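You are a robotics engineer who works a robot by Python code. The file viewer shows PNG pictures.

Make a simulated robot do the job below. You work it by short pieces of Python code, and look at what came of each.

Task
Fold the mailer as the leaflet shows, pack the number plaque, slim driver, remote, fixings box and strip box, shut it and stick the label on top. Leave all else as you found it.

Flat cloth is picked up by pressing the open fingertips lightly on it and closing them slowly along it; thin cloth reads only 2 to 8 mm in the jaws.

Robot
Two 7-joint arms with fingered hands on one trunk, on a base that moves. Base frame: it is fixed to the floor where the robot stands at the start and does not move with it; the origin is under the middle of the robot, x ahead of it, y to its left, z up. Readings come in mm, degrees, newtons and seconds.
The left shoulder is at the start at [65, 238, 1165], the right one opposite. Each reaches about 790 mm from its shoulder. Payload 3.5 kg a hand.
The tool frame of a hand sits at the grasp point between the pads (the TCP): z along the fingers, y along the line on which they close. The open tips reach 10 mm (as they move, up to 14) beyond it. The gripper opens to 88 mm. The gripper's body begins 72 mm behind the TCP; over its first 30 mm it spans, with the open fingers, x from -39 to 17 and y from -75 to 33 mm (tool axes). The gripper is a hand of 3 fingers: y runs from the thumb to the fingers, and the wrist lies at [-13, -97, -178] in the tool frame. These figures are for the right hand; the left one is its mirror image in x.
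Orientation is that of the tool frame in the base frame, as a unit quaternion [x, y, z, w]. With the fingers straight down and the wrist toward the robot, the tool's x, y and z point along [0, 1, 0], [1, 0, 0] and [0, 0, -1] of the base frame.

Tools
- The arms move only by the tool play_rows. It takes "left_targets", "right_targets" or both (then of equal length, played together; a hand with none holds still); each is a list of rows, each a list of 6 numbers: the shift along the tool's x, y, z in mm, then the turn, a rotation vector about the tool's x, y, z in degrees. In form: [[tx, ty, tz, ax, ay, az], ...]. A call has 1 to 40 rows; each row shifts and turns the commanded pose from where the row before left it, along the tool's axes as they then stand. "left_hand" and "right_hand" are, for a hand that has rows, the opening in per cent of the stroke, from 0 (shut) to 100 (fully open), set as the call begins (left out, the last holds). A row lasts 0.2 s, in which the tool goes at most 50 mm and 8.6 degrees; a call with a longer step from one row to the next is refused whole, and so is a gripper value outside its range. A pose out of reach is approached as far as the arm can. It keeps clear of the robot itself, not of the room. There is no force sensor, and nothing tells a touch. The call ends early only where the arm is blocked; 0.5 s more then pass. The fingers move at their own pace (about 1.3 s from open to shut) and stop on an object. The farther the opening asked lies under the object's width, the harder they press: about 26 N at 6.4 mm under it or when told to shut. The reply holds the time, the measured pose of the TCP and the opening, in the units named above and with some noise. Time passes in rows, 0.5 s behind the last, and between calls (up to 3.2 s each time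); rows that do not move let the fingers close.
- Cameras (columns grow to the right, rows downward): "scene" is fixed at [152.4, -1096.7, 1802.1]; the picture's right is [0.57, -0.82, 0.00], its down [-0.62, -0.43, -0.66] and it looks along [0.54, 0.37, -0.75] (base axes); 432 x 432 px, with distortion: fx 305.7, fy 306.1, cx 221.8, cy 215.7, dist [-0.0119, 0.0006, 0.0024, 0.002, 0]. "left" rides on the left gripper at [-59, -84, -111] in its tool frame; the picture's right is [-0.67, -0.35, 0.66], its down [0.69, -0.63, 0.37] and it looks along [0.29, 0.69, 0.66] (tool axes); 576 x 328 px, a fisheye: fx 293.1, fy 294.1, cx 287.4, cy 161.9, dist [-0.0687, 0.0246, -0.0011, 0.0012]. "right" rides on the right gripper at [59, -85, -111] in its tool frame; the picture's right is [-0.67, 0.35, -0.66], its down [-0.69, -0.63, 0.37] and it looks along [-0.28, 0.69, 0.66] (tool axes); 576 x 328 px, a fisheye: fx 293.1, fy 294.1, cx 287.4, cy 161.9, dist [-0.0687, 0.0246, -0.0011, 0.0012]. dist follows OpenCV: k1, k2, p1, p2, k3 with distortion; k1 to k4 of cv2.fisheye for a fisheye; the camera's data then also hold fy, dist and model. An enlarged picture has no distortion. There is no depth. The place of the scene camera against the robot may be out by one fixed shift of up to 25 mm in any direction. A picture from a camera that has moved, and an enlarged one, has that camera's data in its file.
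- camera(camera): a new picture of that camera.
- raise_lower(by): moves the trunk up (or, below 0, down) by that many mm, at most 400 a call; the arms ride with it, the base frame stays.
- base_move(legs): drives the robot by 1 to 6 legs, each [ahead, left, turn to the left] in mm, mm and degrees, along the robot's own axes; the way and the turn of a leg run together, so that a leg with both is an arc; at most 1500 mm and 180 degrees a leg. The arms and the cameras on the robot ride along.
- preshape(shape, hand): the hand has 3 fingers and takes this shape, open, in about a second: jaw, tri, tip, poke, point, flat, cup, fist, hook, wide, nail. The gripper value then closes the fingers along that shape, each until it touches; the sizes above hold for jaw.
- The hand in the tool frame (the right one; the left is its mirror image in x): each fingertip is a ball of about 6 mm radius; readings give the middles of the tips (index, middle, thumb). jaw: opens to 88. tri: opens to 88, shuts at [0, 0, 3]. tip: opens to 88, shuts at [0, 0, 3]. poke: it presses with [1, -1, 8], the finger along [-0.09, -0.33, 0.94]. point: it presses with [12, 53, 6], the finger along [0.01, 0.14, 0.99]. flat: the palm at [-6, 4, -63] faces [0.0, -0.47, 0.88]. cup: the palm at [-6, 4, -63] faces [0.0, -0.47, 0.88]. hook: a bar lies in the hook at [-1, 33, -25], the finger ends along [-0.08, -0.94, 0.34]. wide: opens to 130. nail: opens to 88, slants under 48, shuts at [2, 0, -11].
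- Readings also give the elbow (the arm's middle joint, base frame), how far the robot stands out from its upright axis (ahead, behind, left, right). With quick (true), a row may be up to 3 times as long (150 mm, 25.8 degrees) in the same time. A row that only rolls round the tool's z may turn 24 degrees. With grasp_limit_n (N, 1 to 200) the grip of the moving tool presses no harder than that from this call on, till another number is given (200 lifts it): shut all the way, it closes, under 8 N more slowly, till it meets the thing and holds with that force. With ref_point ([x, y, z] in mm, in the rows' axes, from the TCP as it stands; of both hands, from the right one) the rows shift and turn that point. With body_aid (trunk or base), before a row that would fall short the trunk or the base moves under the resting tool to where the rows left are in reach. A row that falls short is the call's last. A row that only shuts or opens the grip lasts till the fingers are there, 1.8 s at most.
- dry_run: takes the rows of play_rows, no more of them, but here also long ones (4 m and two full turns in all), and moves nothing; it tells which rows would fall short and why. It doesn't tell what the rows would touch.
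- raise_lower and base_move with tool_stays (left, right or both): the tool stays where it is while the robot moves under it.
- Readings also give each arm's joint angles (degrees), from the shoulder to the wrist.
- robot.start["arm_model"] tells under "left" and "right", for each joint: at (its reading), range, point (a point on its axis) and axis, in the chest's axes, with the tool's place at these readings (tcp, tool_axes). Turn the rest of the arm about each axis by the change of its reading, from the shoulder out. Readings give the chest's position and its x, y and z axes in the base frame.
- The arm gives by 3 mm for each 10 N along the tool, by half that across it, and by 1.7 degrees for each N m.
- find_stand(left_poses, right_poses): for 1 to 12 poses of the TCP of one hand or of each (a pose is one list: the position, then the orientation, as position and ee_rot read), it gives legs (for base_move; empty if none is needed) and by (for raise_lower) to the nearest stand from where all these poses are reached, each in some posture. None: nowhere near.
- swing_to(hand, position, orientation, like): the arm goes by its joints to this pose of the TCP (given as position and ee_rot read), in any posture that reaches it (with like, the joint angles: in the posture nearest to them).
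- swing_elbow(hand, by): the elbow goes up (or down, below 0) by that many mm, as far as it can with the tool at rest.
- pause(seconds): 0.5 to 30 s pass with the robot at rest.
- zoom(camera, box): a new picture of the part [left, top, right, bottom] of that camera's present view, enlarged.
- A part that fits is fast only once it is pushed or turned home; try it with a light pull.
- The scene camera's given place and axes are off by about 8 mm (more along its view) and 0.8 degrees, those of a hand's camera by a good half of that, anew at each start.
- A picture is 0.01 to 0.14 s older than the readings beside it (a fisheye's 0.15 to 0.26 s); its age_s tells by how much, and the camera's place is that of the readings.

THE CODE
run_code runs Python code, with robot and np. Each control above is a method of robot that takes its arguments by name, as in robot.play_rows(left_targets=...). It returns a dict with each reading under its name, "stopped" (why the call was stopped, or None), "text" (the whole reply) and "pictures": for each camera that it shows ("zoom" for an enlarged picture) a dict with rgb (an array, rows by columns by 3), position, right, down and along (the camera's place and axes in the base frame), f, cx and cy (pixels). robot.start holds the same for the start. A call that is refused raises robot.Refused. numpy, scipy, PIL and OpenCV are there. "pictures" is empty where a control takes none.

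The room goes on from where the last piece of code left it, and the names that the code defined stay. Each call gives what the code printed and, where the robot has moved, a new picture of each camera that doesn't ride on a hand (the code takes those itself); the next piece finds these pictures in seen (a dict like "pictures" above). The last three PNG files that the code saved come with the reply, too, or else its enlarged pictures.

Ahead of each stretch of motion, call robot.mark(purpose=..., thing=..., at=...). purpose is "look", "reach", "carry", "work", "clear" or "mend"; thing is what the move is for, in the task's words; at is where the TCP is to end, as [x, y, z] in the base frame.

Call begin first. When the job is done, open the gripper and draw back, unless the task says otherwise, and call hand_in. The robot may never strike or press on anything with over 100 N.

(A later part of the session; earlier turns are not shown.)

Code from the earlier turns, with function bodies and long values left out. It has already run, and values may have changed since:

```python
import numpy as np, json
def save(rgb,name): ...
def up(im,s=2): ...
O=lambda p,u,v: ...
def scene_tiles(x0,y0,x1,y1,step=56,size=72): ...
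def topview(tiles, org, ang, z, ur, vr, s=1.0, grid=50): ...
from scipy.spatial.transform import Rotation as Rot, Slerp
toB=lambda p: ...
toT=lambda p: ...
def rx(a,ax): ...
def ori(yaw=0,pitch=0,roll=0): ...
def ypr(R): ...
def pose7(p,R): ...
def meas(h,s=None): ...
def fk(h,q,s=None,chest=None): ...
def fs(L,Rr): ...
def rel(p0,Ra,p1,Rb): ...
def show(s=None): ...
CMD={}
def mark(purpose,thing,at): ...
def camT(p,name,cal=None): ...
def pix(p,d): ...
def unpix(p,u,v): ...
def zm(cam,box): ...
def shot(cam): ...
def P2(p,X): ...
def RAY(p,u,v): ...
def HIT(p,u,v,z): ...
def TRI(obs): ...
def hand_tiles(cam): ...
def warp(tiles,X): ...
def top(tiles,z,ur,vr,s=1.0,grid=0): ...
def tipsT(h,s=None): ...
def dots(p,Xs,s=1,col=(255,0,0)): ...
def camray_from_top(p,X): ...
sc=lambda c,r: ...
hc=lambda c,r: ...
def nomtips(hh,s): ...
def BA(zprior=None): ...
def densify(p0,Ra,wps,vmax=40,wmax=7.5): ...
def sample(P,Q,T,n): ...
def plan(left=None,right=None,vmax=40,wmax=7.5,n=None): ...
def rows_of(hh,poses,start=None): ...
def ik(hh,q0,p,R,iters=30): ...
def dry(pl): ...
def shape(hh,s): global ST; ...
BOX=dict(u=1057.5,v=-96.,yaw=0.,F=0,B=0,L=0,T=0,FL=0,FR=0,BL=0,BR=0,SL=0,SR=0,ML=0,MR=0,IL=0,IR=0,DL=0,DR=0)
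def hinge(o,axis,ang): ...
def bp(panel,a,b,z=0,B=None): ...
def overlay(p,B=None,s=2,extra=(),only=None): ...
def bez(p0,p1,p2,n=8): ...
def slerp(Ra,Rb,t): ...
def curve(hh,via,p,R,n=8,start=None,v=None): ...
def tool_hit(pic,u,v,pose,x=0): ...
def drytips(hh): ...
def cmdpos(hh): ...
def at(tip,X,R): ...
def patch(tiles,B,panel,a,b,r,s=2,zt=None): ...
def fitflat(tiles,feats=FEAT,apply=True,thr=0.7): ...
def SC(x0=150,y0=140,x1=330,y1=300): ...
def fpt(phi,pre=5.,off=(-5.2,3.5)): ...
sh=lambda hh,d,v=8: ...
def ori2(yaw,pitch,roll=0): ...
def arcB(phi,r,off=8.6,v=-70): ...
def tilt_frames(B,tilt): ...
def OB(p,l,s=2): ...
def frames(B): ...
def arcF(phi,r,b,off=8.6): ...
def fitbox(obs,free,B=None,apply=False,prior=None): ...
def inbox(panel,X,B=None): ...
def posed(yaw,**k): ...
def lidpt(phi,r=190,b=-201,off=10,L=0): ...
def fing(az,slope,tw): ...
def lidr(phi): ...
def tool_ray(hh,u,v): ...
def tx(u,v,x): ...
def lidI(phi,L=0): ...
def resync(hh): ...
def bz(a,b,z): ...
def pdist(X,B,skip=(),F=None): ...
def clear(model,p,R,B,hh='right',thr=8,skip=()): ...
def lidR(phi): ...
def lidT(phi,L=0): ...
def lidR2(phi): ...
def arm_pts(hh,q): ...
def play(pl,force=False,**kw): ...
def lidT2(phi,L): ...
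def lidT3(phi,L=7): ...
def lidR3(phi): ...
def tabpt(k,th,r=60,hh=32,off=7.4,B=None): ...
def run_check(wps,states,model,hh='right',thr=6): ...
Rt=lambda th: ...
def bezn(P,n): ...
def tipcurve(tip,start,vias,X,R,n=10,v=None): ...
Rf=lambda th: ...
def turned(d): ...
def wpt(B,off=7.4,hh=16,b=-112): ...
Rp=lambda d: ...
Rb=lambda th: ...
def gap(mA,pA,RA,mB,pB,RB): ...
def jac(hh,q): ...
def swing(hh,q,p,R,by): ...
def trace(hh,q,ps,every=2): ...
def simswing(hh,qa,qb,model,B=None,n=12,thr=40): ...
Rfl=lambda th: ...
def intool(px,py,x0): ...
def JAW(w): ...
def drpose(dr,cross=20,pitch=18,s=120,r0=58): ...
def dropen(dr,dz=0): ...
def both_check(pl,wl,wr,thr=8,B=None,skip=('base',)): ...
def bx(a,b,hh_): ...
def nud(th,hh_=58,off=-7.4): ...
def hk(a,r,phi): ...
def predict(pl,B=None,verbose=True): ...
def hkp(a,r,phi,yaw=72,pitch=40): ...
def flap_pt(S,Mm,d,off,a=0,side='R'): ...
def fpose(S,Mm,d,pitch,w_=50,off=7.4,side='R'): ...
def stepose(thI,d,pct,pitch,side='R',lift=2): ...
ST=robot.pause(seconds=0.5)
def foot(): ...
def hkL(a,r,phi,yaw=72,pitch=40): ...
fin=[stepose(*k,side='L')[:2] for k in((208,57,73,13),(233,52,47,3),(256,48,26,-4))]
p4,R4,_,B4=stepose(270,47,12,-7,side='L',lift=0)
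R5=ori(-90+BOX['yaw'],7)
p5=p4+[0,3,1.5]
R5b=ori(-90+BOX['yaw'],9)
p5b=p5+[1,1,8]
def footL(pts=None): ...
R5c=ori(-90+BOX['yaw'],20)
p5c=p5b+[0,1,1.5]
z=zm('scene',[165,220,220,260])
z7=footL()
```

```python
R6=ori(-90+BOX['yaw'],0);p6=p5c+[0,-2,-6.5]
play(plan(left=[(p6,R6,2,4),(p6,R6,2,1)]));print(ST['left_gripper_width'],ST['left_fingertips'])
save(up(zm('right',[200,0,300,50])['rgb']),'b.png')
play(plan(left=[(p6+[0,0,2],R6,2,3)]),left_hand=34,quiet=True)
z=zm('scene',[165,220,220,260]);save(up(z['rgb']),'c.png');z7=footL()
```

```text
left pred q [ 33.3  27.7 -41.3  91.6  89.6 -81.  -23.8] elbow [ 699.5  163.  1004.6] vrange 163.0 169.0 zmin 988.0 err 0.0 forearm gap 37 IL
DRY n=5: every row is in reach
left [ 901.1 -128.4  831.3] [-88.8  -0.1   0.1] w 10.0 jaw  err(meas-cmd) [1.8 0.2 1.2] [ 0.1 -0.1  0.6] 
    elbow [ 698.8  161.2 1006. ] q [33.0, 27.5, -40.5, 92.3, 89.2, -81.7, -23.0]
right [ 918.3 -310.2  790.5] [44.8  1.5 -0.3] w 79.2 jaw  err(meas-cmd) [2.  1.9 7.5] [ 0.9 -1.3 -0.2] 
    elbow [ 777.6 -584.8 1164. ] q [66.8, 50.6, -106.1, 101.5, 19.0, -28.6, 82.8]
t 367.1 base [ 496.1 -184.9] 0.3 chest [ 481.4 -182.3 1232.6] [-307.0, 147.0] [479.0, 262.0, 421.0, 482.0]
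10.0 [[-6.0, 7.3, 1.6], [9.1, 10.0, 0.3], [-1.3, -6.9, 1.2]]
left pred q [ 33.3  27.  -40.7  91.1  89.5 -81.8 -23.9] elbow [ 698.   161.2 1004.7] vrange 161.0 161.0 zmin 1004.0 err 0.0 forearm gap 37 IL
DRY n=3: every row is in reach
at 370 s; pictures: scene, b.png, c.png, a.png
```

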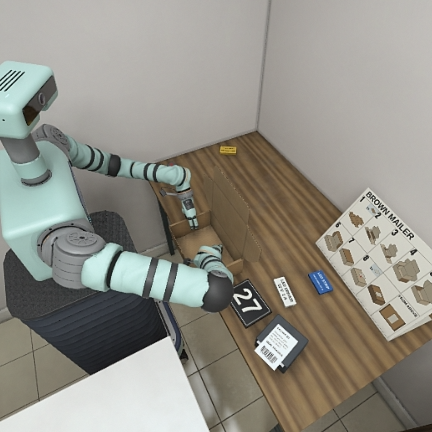

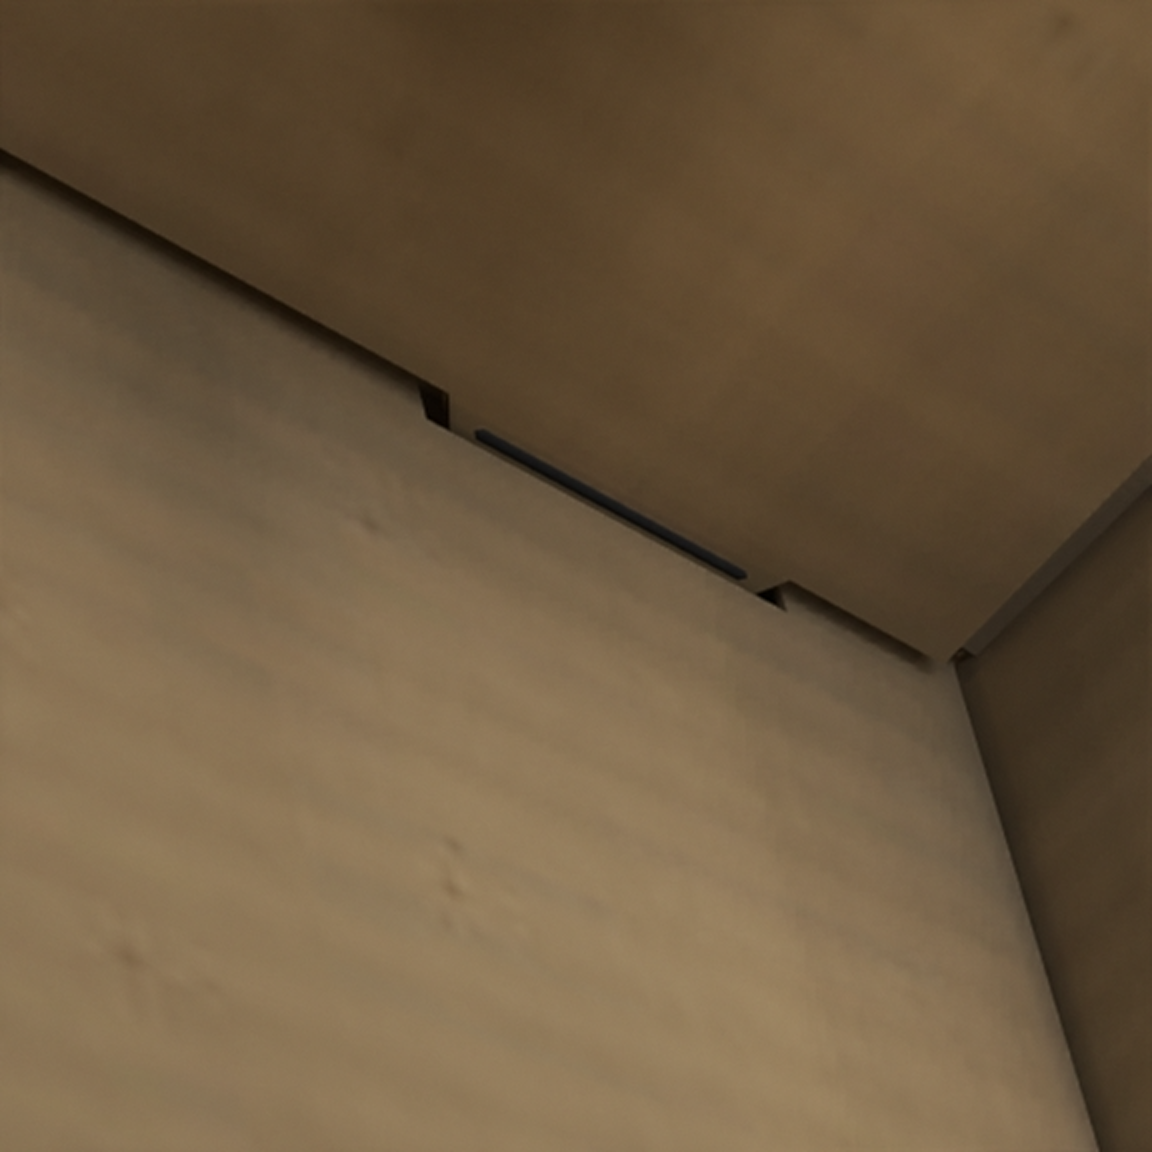

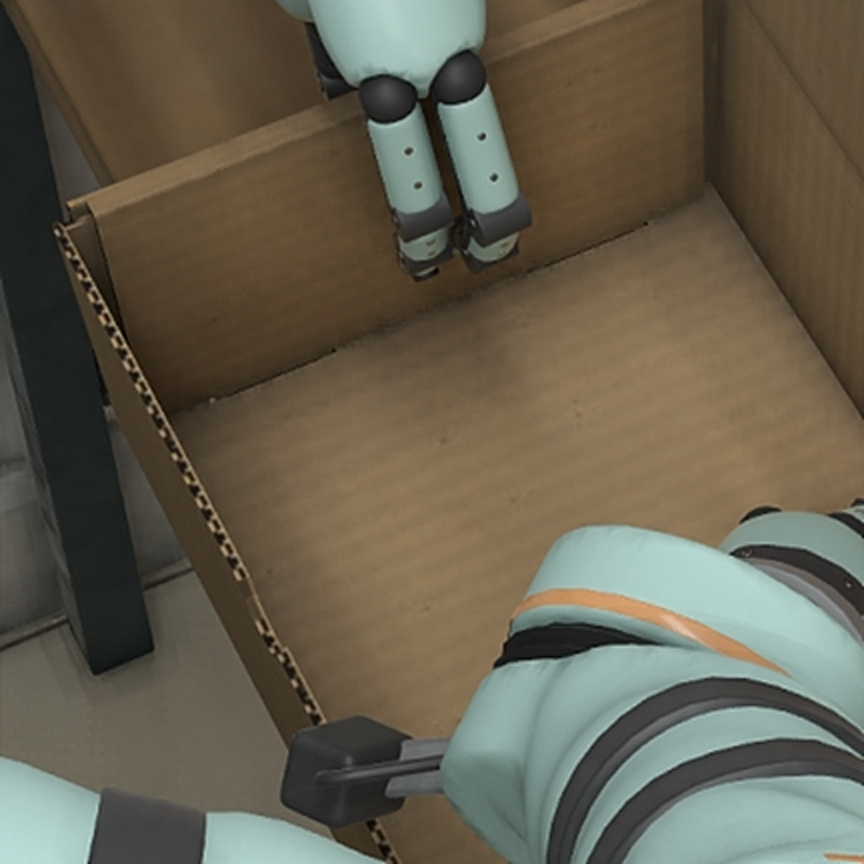

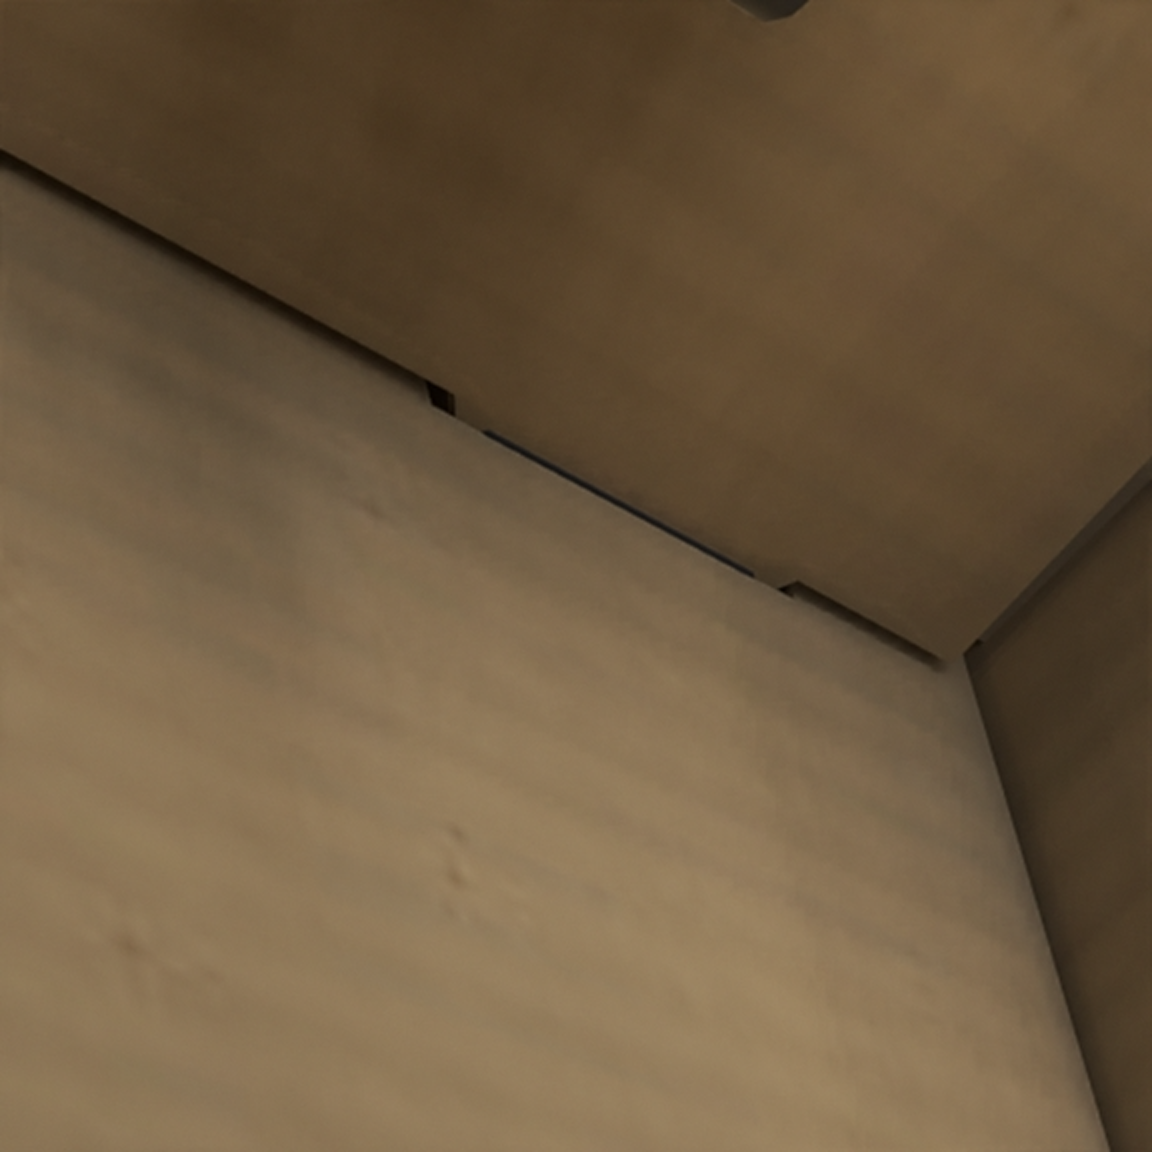

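```python
BOX.update(SL=90,ML=90,IL=90,FL=90,BL=90,F=86.5,B=87,L=0)
z=zm('scene',[150,150,310,310])
fitbox(OB(z,[(352,92,'T',425,98)]),['L'])
def frameyz(y,zdir):
    y=y/np.linalg.norm(y);zz=np.array(zdir,float);zz-=y*(y@zz);zz/=np.linalg.norm(zz);return np.c_[np.cross(y,zz),y,zz]
wt=42;ILt=np.array([-5,wt,2.5]);TLt=np.array([0,-wt-.5,2])
def tuckpose(T,r_=60,b=100,gapF=0,gapT=0,dl=14):
    B=dict(BOX,T=T);Fp=bp('T',345+r_,b,-7.4-gapF,B);D=np.linalg.norm(ILt-TLt)
    xs=np.linspace(0,100,401);Ts=[bp('L',345-x,b-2,8.4+gapT,B) for x in xs]
    Tp=Ts[int(np.argmin([abs(np.linalg.norm(Fp-t)-D) for t in Ts]))]
    R=frameyz(Fp-Tp,[np.sin(np.radians(dl)),-np.cos(np.radians(dl)),0]);v=R@(ILt-TLt);ax=np.cross(v,Fp-Tp)
    R=Rot.from_rotvec(ax/np.linalg.norm(ax)*np.arcsin(np.linalg.norm(ax)/D/np.linalg.norm(Fp-Tp))).as_matrix()@R
    return at(ILt,Fp,R),R
Ts=[0,15,30,45,60,75,88,98]
tk=[tuckpose(T) for T in Ts]
for T,x in zip(Ts,tk): print(T,x[0].round(),inbox('L',x[0]+x[1]@TLt).round(),clear(JAW(wt),*x,dict(BOX,T=T),'left',thr=8),'gap %.0f'%gap(JAW(wt),*x,JAW(50),*CMD['right'])[0])
pre=tuckpose(0,b=138,gapF=9,gapT=9);print(clear(JAW(wt),*pre,BOX,'left',thr=16))
pL,RL=CMD['left']
go=[(pL+[0,0,58],RL,22)]+tipcurve([0,0,0],(pL+[0,0,58],RL),[pL+[10,40,150]],pre[0]+[0,0,0],pre[1],n=10,v=34)
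run_check(go,[{}]*11,JAW(wt),'left',thr=8)
trace('left',ST['left_joint angles'],go+tk,3);save(overlay(z),'a.png')
```

```text
{'L': 0.5} res [3.5]
0 [1003. -159. 1057.] [322.  98.   8.] flange-DL 2+, I-T 0-, T-L 0+, Id-T -3-, Ip-T 5+, Td-L 3+ gap 199
15 [ 995. -159. 1057.] [320.  98.   8.] flange-DL -1+, I-T 0-, T-L 0+, Id-T -3-, Ip-T 6-, Td-L 3+ gap 198
30 [ 987. -160. 1054.] [317.  98.   8.] flange-DL -4+, I-T 0-, T-L 0+, Id-T -2-, Ip-T 6-, Td-L 3+ gap 196
45 [ 980. -160. 1048.] [313.  98.   8.] flange-DL -7+, I-T 0-, T-L 0+, Id-T -1-, Ip-T 6-, Td-L 2+ gap 193
60 [ 974. -160. 1040.] [307.  98.   8.] flange-DL -10+, I-T 0-, T-L 0+, Id-T -0-, Ip-T 7-, Td-L 1+, Tp-DL 8+ gap 189
75 [ 970. -160. 1029.] [298.  98.   8.] flange-DL -11+, I-T 0-, T-L 0+, Id-T 1-, Ip-T 8-, Td-L 1+, Tp-DL 7+ gap 182
88 [ 967. -160. 1017.] [287.  98.   8.] flange-DL -11+, I-T 0-, T-L 0+, Id-T 2-, Td-L 1+, Tp-DL 6+ gap 175
98 [ 966. -160. 1007.] [277.  98.   8.] flange-DL -11+, I-T 0-, M-T 6-, T-L 0+, Id-T 3-, Td-L 1+, Tp-DL 6+ gap 167
T-DL 9+, Td-DL 12+
l 0 [ 899. -129.  890.] el [ 716.  175. 1025.] wr [ 911.  -32. 1068.] [ 37.  31. -40.  99.  95. -87. -14.] 0.0
l 3 [ 913. -111.  944.] el [ 669.  199. 1004.] wr [ 911.   55. 1061.] [ 27.  33. -24. 100. 110. -76. -26.] 0.0
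l 6 [ 941. -107.  995.] el [642. 173. 976.] wr [ 913.   91. 1028.] [ 21.  25. -12.  95. 125. -69. -36.] 0.0
l 9 [ 985. -116. 1043.] el [639. 106. 955.] wr [922.  70. 991.] [ 20.  11.  -3.  88. 136. -62. -44.] 0.0
l 12 [ 995. -159. 1057.] el [667.  34. 965.] wr [954.  12. 956.] [ 27.  -3.   5.  72. 149. -82. -69.] 0.0
l 15 [ 974. -160. 1040.] el [706.  23. 990.] wr [988.  13. 934.] [  36.   -4.   14.   54.  163. -119.  -79.] 0.0
l 18 [ 966. -160. 1007.] el [ 735.    2. 1018.] wr [1001.   14.  908.] [  45.   -9.   38.   39.  164. -157.  -65.] 0.03
at 372 s; pictures: a.png
```

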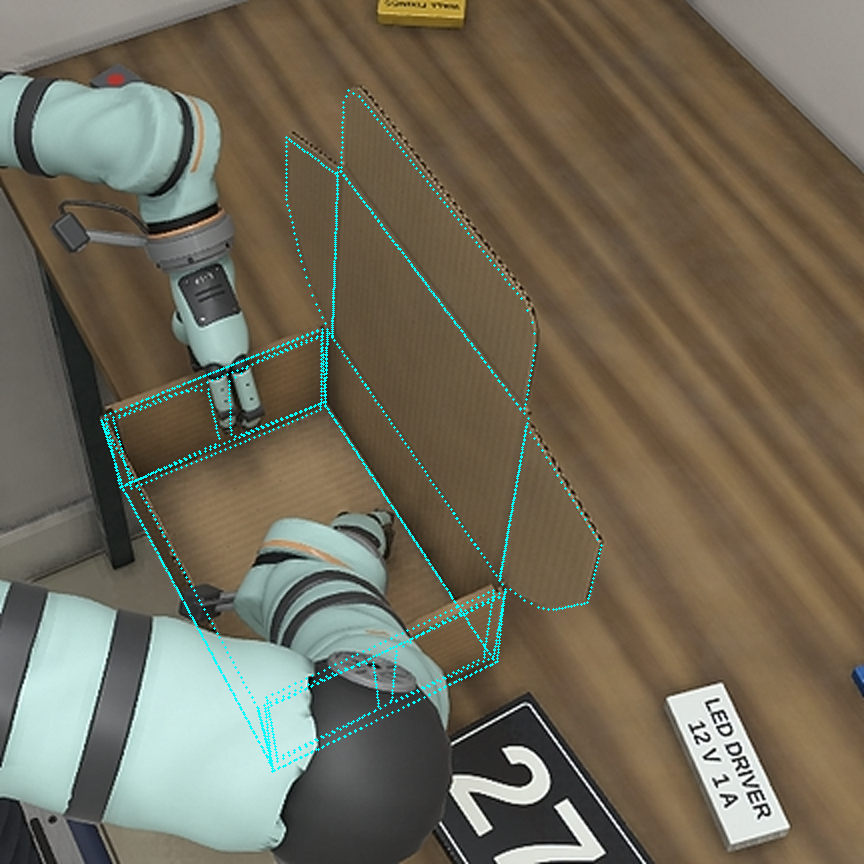

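```python
def tuckpose(T,r_=60,b=98,db=8,gapF=0,gapT=0,dl=4):
    B=dict(BOX,T=T);Tp=bp('T',345+r_,b,-8.4-gapT,B);D=np.linalg.norm(ILt-TLt)
    xs=np.linspace(0,100,401);Fs=[bp('L',345-x,b+db,7.4+gapF+np.interp(T,[0,60,100],[0,2,5]),B) for x in xs]
    Fp=Fs[int(np.argmin([abs(np.linalg.norm(Tp-t)-D) for t in Fs]))]
    R=frameyz(Fp-Tp,[np.sin(np.radians(dl)),-np.cos(np.radians(dl)),0]);v=R@(ILt-TLt);ax=np.cross(v,Fp-Tp)
    R=Rot.from_rotvec(ax/np.linalg.norm(ax)*np.arcsin(np.linalg.norm(ax)/D/np.linalg.norm(Fp-Tp))).as_matrix()@R
    return at(TLt,Tp,R),R
tk=[tuckpose(T,dl=np.interp(T,[0,98],[4,14])) for T in Ts]
for T,x in zip(Ts,tk): print(T,x[0].round(),inbox('L',x[0]+x[1]@ILt).round(),clear(JAW(wt),*x,dict(BOX,T=T),'left',thr=8),'gap %.0f'%gap(JAW(wt),*x,JAW(50),*CMD['right'])[0])
pre=tuckpose(0,b=136,gapF=9,gapT=9);print(clear(JAW(wt),*pre,BOX,'left',thr=16))
Rm=ori(0,0,-45)
g1=tipcurve([0,0,0],(pL+[0,0,58],RL),[pL+[5,15,120]],[935,-90,1010],Rm,n=8,v=34)
g2=tipcurve([0,0,0],g1[-1][:2],[[960,-90,1052]],pre[0],pre[1],n=8,v=34)
go=[(pL+[0,0,58],RL,22)]+g1+g2
run_check(go,[{}]*17,JAW(wt),'left',thr=8)
trace('left',ST['left_joint angles'],go+tk,2);
```

```text
0 [1000. -157. 1058.] [322. 106.   7.] I-L 0+, T-T 0-, Id-L 0+, Ip-DL -1+, Im-DL 6+, Td-T -1- gap 204
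15 [ 991. -157. 1057.] [321. 106.   8.] I-L 1+, T-T 0-, Id-L 0+, Ip-DL -1+, Im-DL 7+, Td-T -1- gap 201
30 [ 983. -157. 1054.] [318. 106.   8.] I-L 1+, T-T 0-, Id-L 0+, Ip-DL -1+, Im-DL 8+, Td-T -2- gap 197
45 [ 976. -158. 1048.] [314. 106.   9.] I-L 2+, T-T 0-, Id-L -0+, Ip-DL -1+, Td-T -2- gap 192
60 [ 969. -158. 1039.] [307. 106.   9.] I-L 2+, T-T 0-, Id-L -0+, Ip-DL -1+, Td-T -1- gap 186
75 [ 964. -158. 1027.] [298. 106.  11.] I-L 3+, T-T 0-, Id-L 1+, Ip-DL 0+, Td-T -1- gap 178
88 [ 961. -158. 1015.] [286. 106.  12.] I-L 4+, T-T 0-, Id-L 2+, Ip-DL 1+, Td-T -0- gap 169
98 [ 960. -158. 1005.] [276. 106.  12.] I-L 5+, T-T 0-, Id-L 2+, Ip-DL 2+, Td-T 0- gap 162
I-DL 9+, Id-DL 10+, Ip-DL 9+
{} Mp-DL 7+
{} Md-DL 6+
{} Id-DL 2+, Md-DL 3+, Mp-DL 7+
{} I-DL 4+, Id-DL -1+, Md-DL 2+, Mp-DL 5+
{} I-DL 3+, Id-DL -4+, Md-DL 5+, Ip-DL 8-, Mp-DL 5+
{} I-DL 3+, Id-DL -5+, Ip-DL 3-, Mp-DL 6+
{} I-DL 5+, Id-DL -2+, Ip-DL -1+
{} I-DL 7+, Id-DL 3+, Ip-DL -1+
{} Id-DL 7+, Ip-DL 3+
l 0 [ 899. -129.  890.] el [ 716.  175. 1025.] wr [ 911.  -32. 1068.] [ 37.  31. -40.  99.  95. -87. -14.] 0.0
l 2 [ 903. -121.  921.] el [ 695.  196. 1020.] wr [ 900.    4. 1081.] [ 33.  34. -33. 105.  93. -80.   4.] 0.0
l 4 [ 911. -111.  951.] el [ 671.  211. 1013.] wr [ 881.   31. 1093.] [ 28.  36. -28. 111.  86. -74.  26.] 0.0
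l 6 [ 921. -101.  981.] el [ 651.  216. 1005.] wr [ 858.   44. 1107.] [ 23.  36. -23. 117.  76. -72.  52.] 0.0
l 8 [ 935.  -90. 1010.] el [642. 207. 994.] wr [ 838.   45. 1127.] [ 21.  33. -18. 123.  66. -78.  82.] 0.0
l 10 [ 948.  -92. 1029.] el [ 698.  204. 1028.] wr [ 883.   37. 1171.] [ 33.  35. -19. 116.  85. -99. 118.] 0.0
l 12 [ 964.  -97. 1044.] el [ 740.  203. 1070.] wr [ 939.   37. 1194.] [  44.   37.  -24.  103.  107. -108.  146.] 0.0
l 14 [ 981. -106. 1055.] el [ 767.  196. 1103.] wr [ 993.   42. 1193.] [  52.   39.  -30.   89.  127. -109.  165.] 0.0
l 16 [1000. -119. 1061.] el [ 790.  198. 1154.] wr [1035.   48. 1171.] [ 63.  43. -49.  74. 150. -97. 172.] 0.0
l 18 [ 991. -157. 1057.] el [ 767.  193. 1099.] wr [ 974.    9. 1173.] [ 52.  38. -36.  93. 117. -86. 171.] 0.0
l 20 [ 976. -158. 1048.] el [ 722.  193. 1042.] wr [ 913.    6. 1149.] [ 39.  34. -28. 107.  92. -80. 165.] 0.0
l 22 [ 964. -158. 1027.] el [ 679.  187. 1004.] wr [ 875.    5. 1109.] [ 29.  31. -27. 113.  75. -70. 154.] 0.0
l 24 [ 960. -158. 1005.] el [656. 181. 987.] wr [ 862.    3. 1080.] [ 24.  29. -27. 113.  69. -65. 150.] 0.0
at 372 s; pictures: none, as the robot has not moved
```

```python
pre=tuckpose(0,b=136,gapF=9,gapT=8,dl=8)
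tk=[tuckpose(T,dl=np.interp(T,[0,98],[7,14])) for T in Ts]
g1=tipcurve([0,0,0],(pL+[0,0,58],RL),[pL+[0,15,120]],[915,-100,1000],Rm,n=8,v=34)
g2=tipcurve([0,0,0],g1[-1][:2],[[922,-108,1045]],pre[0]+[-42,0,0],pre[1],n=8,v=34)+[pre+(16,)]
go=[(pL+[0,0,58],RL,22)]+g1+g2
run_check(go,[{}]*18,JAW(wt),'left',thr=8)
pl=plan(left=go);predict(pl);dry(pl)
pl2=plan(left=go+[x+(12,) for x in tk]);predict(pl2);dry(pl2)
```

```text
left pred q [ 64.7  46.9 -53.6  79.  148.3 -89.4 171.7] elbow [ 786.6  210.2 1167. ] vrange 167.0 240.0 zmin 981.0 err 0.001 forearm gap 99 DL
DRY n=35: every row is in reach
left pred q [ 29.5  37.9 -36.6 113.2  66.5 -54.2 155.2] elbow [ 677.6  215.6 1021. ] vrange 167.0 240.0 zmin 980.0 err 0.001 forearm gap 99 DL
DRY n=47: every row is in reach
at 375 s; pictures: scene
```

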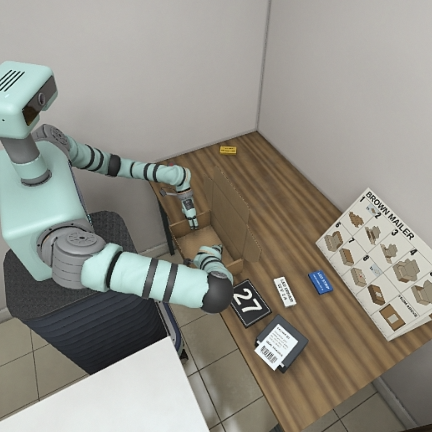

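```python
mark('reach','tuck flap of the mailer',pre[0])
play(pl,left_hand=82);print(ST['left_fingertips'])
l=shot('left');z=zm('scene',[160,140,280,260])
p,R=meas('left');save(overlay(l),'b.png');save(overlay(z,extra=[p+R@TLt,p+R@ILt]),'c.png')
```

```text
left pred q [ 64.7  46.9 -53.6  79.  148.3 -89.4 171.7] elbow [ 786.6  210.2 1167. ] vrange 167.0 240.0 zmin 981.0 err 0.001 forearm gap 99 DL
DRY n=35: every row is in reach
left [1001.  -117.9 1062.9] [169.9 -60.3  73.5] w 74.8 jaw  err(meas-cmd) [2.1 1.4 1.8] [-0.  -0.   0.1] 
    elbow [ 792.2  215.3 1181.9] q [67.0, 49.3, -57.8, 80.0, 151.0, -86.4, 169.2]
right [ 918.5 -310.4  790.8] [44.7  1.7 -0.3] w 80.4 jaw  err(meas-cmd) [2.3 1.7 7.8] [ 0.9 -1.4 -0.3] 
    elbow [ 781.1 -590.6 1160.1] q [66.6, 50.9, -105.9, 102.0, 18.7, -29.0, 83.0]
t 382.9 base [ 496.1 -185. ] 0.3 chest [ 482.9 -182.8 1231.6] [-307.0, 147.0] [620.0, 262.0, 469.0, 484.0]
[[-4.3, 42.3, 4.3], [10.4, 41.5, 3.7], [0.2, -43.1, 3.3]]
at 383 s; pictures: scene, b.png, c.png
```

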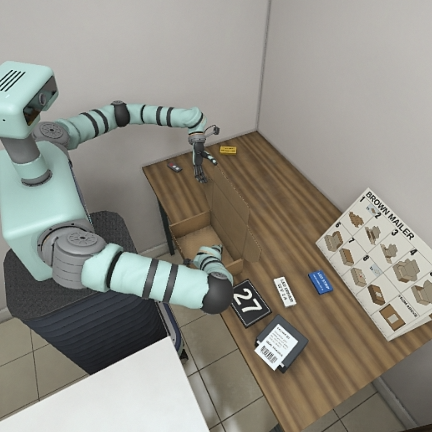

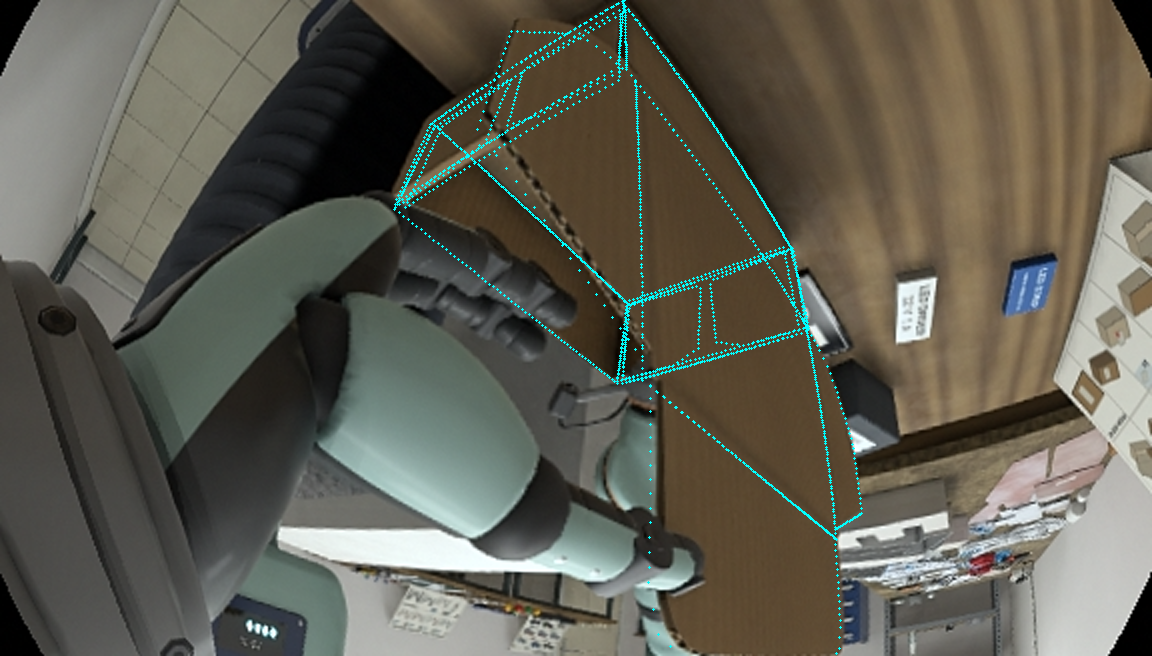

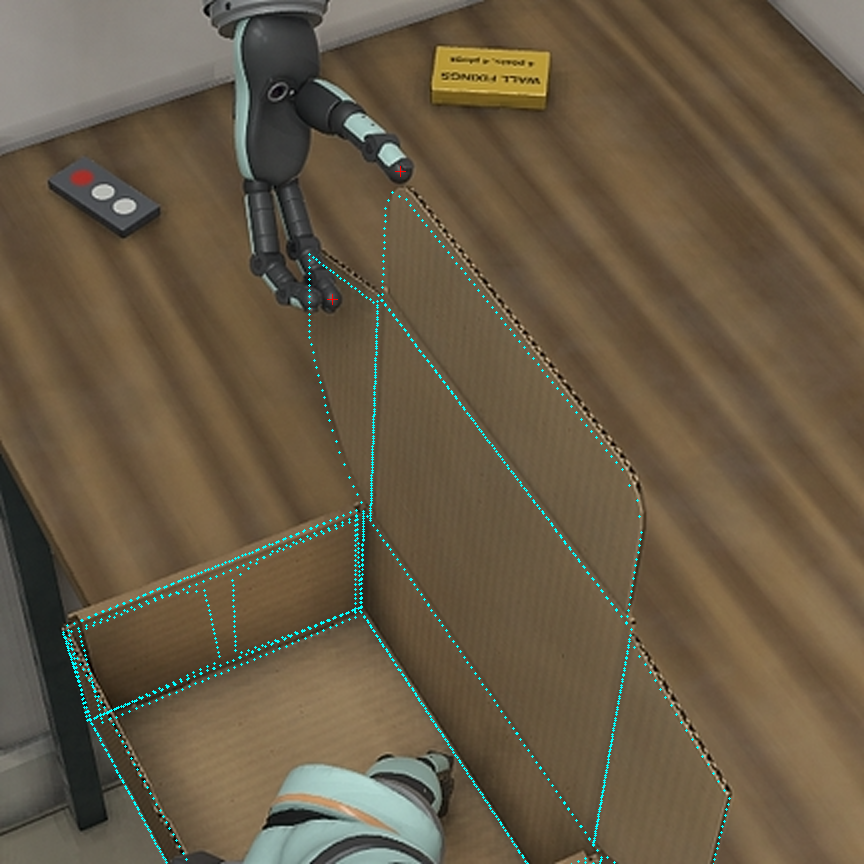

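```python
BOX.update(L=-0.3)
tk=[tuckpose(T,dl=np.interp(T,[0,98],[7,14])) for T in Ts]
inn=[tuckpose(0,b=100,gapF=6,gapT=6,dl=7)+(16,)]
bk=[tuckpose(T,dl=12,gapF=g,gapT=g)+(16,) for T,g in((85,0),(70,1),(55,4))]+[tuckpose(52,b=140,dl=12,gapF=7,gapT=5)+(20,)]
mark('work','tuck flap of the mailer',tk[-1][0])
play(plan(left=inn+[x+(12,) for x in tk[1:]]+[tk[-1]+(12,2)]+bk))
l=shot('left');z=zm('scene',[160,140,280,260]);B=dict(BOX,T=60)
save(overlay(l,B),'b.png');save(overlay(z,B),'c.png')
```

```text
left pred q [ 49.9  57.7 -50.  110.9  99.4 -51.8 162.9] elbow [ 726.3  271.2 1140.7] vrange 197.0 271.0 zmin 1075.0 err 0.0 forearm gap 157 DL
DRY n=19: every row is in reach
left [ 973.7 -114.8 1047.7] [ 30.1 -79.5 -72.6] w 72.2 jaw  err(meas-cmd) [2.6 0.9 1.1] [ 0.  -0.1  0.2] 
    elbow [ 723.7  271.3 1135.9] q [48.2, 57.1, -47.3, 111.4, 99.0, -53.9, 163.7]
right [ 916.5 -310.   791.2] [44.8  1.4 -0.2] w 79.8 jaw  err(meas-cmd) [0.3 2.1 8.2] [ 0.9 -1.2 -0.2] 
    elbow [ 776.2 -589.7 1163.9] q [66.9, 50.7, -106.2, 101.7, 19.2, -28.8, 82.9]
t 387.5 base [ 496.1 -185. ] 0.3 chest [ 483.  -183.3 1231.8] [-307.0, 147.0] [508.0, 262.0, 524.0, 483.0]
at 388 s; pictures: scene, b.png, c.png
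```

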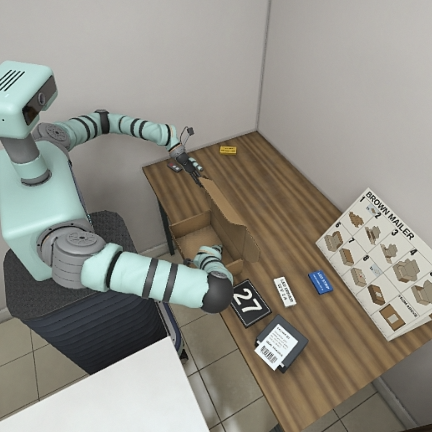

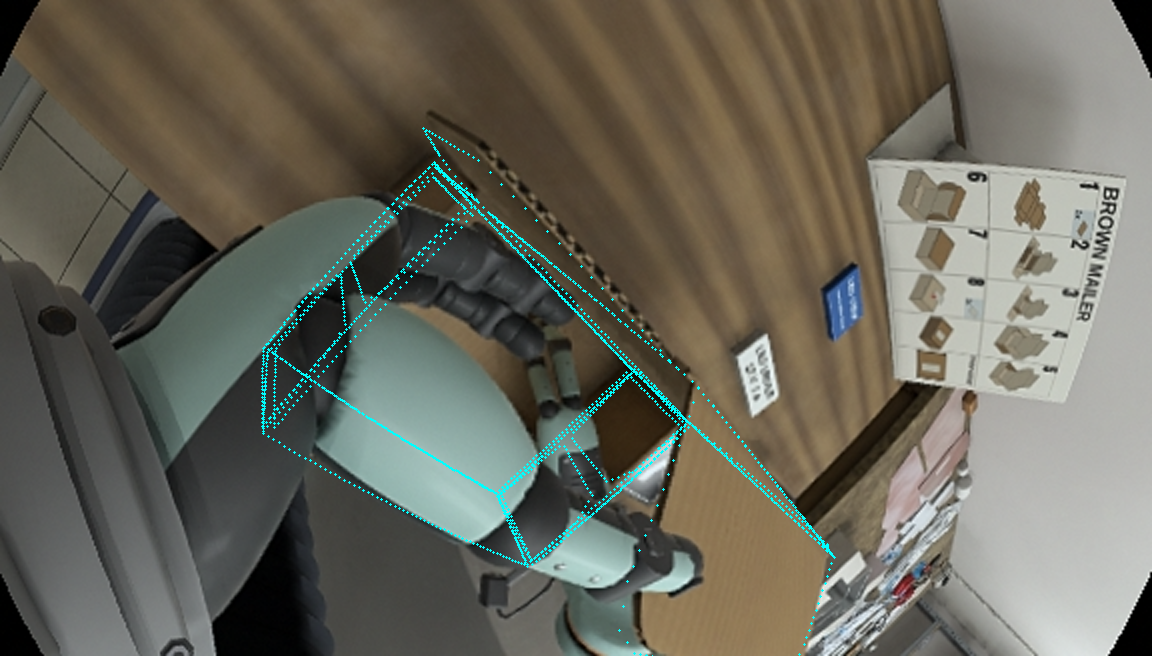

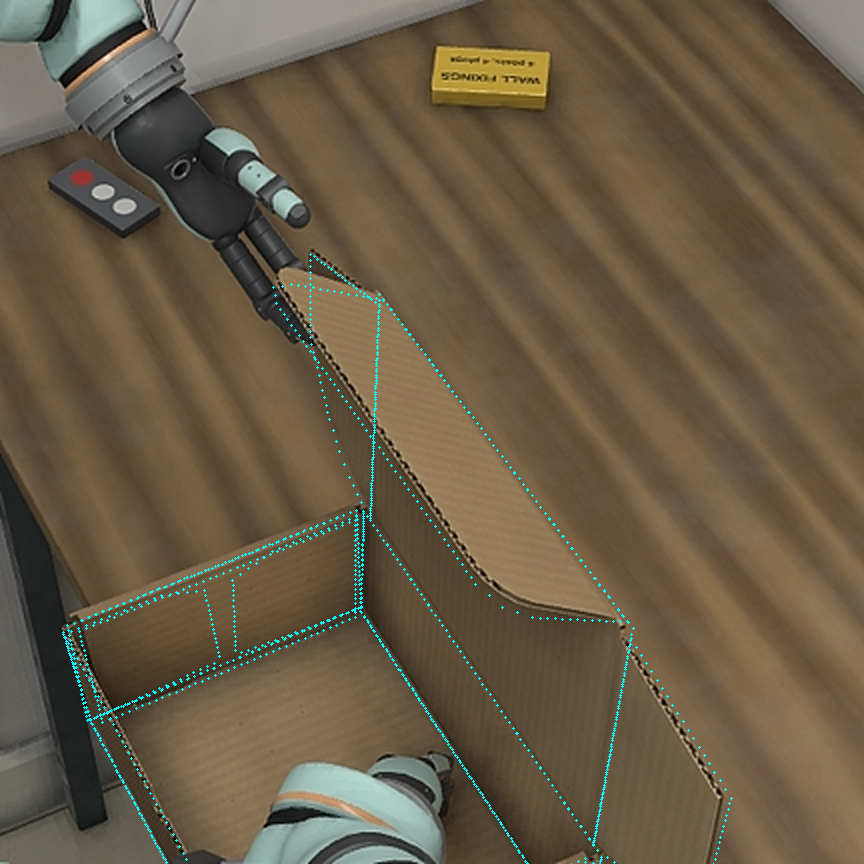

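```python
BOX.update(T=53,L=0.5)
def dustpose(D,side='L',r_=62,s=62,gp=0,Lx=None):
    sg=1 if side=='L' else -1
    Lx=np.interp(D,[0,20,60,100,135],[BOX['L'],7,7,1,-8]) if Lx is None else Lx
    B=dict(BOX,L=Lx,**{'D'+side:D});R=ori(sg*np.interp(D,[0,60,135],[-4,0,0]),0,-sg*78)
    X=bp('D'+side,175+s,sg*(122.5+r_),-7.4-gp,B);return at([2*sg,wt,2.7],X,R),R,B
Ds=[0,10,20,32,45,58,71,84,97,110,122,135]
dl_=[dustpose(D) for D in Ds]
for D,x in zip(Ds,dl_): print(D,x[0].round(),clear(JAW(wt),x[0],x[1],x[2],'left',thr=8),'gap %.0f'%gap(JAW(wt),x[0],x[1],JAW(50),*CMD['right'])[0])
pre=dustpose(0,r_=104,gp=12,s=66)
pL,RL=CMD['left']
go=tipcurve([0,0,0],CMD['left'],[pL+[-22,45,-15],pre[0]+[-25,22,25]],pre[0],pre[1],n=10,v=26)+[dustpose(0,r_=66,gp=7)[:2]+(16,)]
run_check(go,[{}]*11,JAW(wt),'left',thr=8)
for by in(0,-80,-130):
    qq=swing('left',ST['left_joint angles'],pL,RL,by);print('by',by,fk('left',qq)[0][3].round());trace('left',qq,go+dl_,5)
```

```text
0 [959. -72. 933.] I-DL -0-, M-DL 0-, Id-DL 6- gap 214
10 [945. -72. 933.] I-DL -0-, M-DL 0- gap 212
20 [931. -74. 932.] I-DL 0-, M-DL 0- gap 208
32 [918. -79. 931.] I-DL -0-, M-DL 0- gap 203
45 [906. -87. 931.] I-DL -0-, M-DL 1- gap 195
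58 [896. -98. 930.] I-DL -1-, M-DL 1- gap 184
71 [ 891. -110.  931.] I-DL -1-, M-DL 1- gap 174
84 [ 888. -123.  933.] I-DL -1-, M-DL 1- gap 162
97 [ 889. -137.  935.] I-DL -1-, M-DL 1- gap 151
110 [ 894. -151.  938.] I-DL -1-, M-DL 1-, Id-DL 8- gap 140
122 [ 902. -164.  940.] I-DL -0-, M-DL 1-, Id-DL 6-, Md-DL 7- gap 132
135 [ 914. -176.  942.] I-DL 0-, M-DL -0-, Id-DL 4-, Md-DL 4- gap 125
{} I-DL 7+, Id-DL 5+, Ip-DL 5+
{} I-DL 6+, Id-DL 3+, Ip-DL 4+
{} I-DL 5+, Id-DL 1+
{} I-DL 2+
{} I-DL 8+
{} I-DL 7-, M-DL 8-
by 0 [ 723.  271. 1135.]
l 0 [ 965. -102. 1041.] el [ 705.  279. 1122.] wr [ 892.   61. 1138.] [ 43.  58. -44. 113.  95. -51. 155.] 0.0
l 5 [954. -37. 982.] el [ 626.  295. 1070.] wr [ 862.  134. 1039.] [ 21.  57. -34. 107. 100. -30.  81.] 0.0
l 10 [966. -67. 933.] el [610. 207. 981.] wr [882. 116. 957.] [ 15.  32. -21.  91. 118. -42.  17.] 0.0
l 15 [906. -87. 931.] el [556. 219. 976.] wr [813.  91. 955.] [  5.  35. -24. 105. 105. -30.  23.] 0.0
l 20 [ 894. -151.  938.] el [562. 190. 960.] wr [797.  25. 963.] [  6.  29. -31. 110.  77. -25.  44.] 0.0
l 22 [ 914. -176.  942.] el [581. 165. 953.] wr [817.   1. 966.] [ 10.  24. -31. 106.  72. -27.  48.] 0.0
by -80 [ 705.  230. 1056.]
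l 0 [ 965. -102. 1041.] el [ 684.  233. 1040.] wr [ 892.   61. 1138.] [ 31.  41. -23. 112.  93. -76. 157.] 0.0
l 5 [954. -37. 982.] el [594. 226. 988.] wr [ 862.  134. 1039.] [ 12.  36. -11. 107.  94. -58.  85.] 0.0
l 10 [966. -67. 933.] el [597. 154. 953.] wr [882. 116. 957.] [ 12.  20.  -7.  90. 107. -58.  25.] 0.0
l 15 [906. -87. 931.] el [531. 146. 940.] wr [813.  91. 955.] [  0.  18.  -9. 105.  98. -52.  29.] 0.0
l 20 [ 894. -151.  938.] el [523. 105. 931.] wr [797.  25. 963.] [ -1.  10. -15. 109.  81. -48.  36.] 0.0
l 22 [ 914. -176.  942.] el [545.  87. 930.] wr [817.   1. 966.] [  3.   7. -16. 105.  77. -47.  38.] 0.0
by -130 [ 692.  176. 1006.]
l 0 [ 965. -102. 1041.] el [671. 170. 989.] wr [ 892.   61. 1138.] [ 26.  25. -10. 112.  93. -97. 158.] 0.0
l 5 [954. -37. 982.] el [590. 147. 949.] wr [ 862.  134. 1039.] [ 11.  17.   4. 107.  91. -81.  86.] 0.0
l 10 [966. -67. 933.] el [596.  89. 938.] wr [882. 116. 957.] [ 12.   6.   8.  90. 100. -75.  29.] 0.0
l 15 [906. -87. 931.] el [528.  64. 928.] wr [813.  91. 955.] [ -0.   1.   5. 105.  94. -73.  31.] 0.0
l 20 [ 894. -151.  938.] el [512.  19. 930.] wr [797.  25. 963.] [ -4.  -7.  -2. 109.  82. -68.  32.] 0.0
l 22 [ 914. -176.  942.] el [532.   7. 932.] wr [817.   1. 966.] [  0. -10.  -3. 105.  77. -66.  33.] 0.0
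at 388 s; pictures: none, as the robot has not moved
```

```python
mark('reach','left dust flap of the mailer',pre[0])
ST=robot.swing_elbow(hand='left',by=-65);resync('left');pL,RL=CMD['left']
pre=dustpose(0,r_=108,gp=12,s=66)
go=tipcurve([0,0,0],CMD['left'],[pL+[-45,45,-15],pre[0]+[-40,38,25]],pre[0],pre[1],n=10,v=26)+[dustpose(0,r_=66,gp=7)[:2]+(16,)]
run_check(go,[{}]*11,JAW(wt),'left',thr=9)
if not any(clear(JAW(wt),x[0],x[1],BOX,'left',thr=4) for x in go):
    play(plan(left=go),quiet=True)
    bk=[dustpose(D,Lx=Lx,r_=r_)[:2]+(18,) for D,Lx,r_ in((120,-5,62),(104,-3,62),(88,-2,63),(72,-2,66))]
    mark('work','left dust flap of the mailer',dl_[-1][0])
    play(plan(left=[x[:2]+(14,) for x in dl_[1:]]+[dl_[-1][:2]+(14,2)]+bk))
    l=shot('left');z=zm('scene',[160,140,280,260]);B=dict(BOX,DL=88,L=-2)
    save(overlay(l,B),'b.png');save(overlay(z,B),'c.png')
```

```text
left meas [ 973.6 -114.7 1047.3] dry [ 972.2 -115.4 1046.2]
{} Ip-DL 9+
{} I-DL 7-, M-DL 8-
left pred q [ 12.4  22.5  -9.6  90.5 109.2 -53.8  23.8] elbow [599.1 166.6 957.6] vrange 167.0 261.0 zmin 958.0 err 0.0 forearm gap 128 table
DRY n=14: every row is in reach
left pred q [ -0.8  20.7 -15.6 109.4  90.2 -42.8  33.4] elbow [525.9 158.7 944.5] vrange 109.0 173.0 zmin 934.0 err 0.0 forearm gap 128 table
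DRY n=18: every row is in reach
left [ 893.9 -109.   939.5] [ -0.1  -0.2 -77.9] w 72.2 jaw  err(meas-cmd) [-0.5  0.7  1.1] [ 0.1  0.2 -0.1] 
    elbow [529.3 169.5 947.3] q [-0.4, 23.8, -17.4, 110.5, 90.2, -39.8, 34.5]
right [ 916.  -310.1  790.8] [44.8  1.1 -0.3] w 79.4 jaw  err(meas-cmd) [-0.3  2.   7.8] [ 0.5 -1.  -0.2] 
    elbow [ 781.1 -585.7 1162.2] q [67.2, 50.6, -106.5, 101.6, 19.5, -28.7, 82.8]
t 397.0 base [ 496.1 -185. ] 0.3 chest [ 482.2 -183.1 1230.9] [-307.0, 147.0] [479.0, 262.0, 423.0, 482.0]
at 397 s; pictures: scene, b.png, c.png
```

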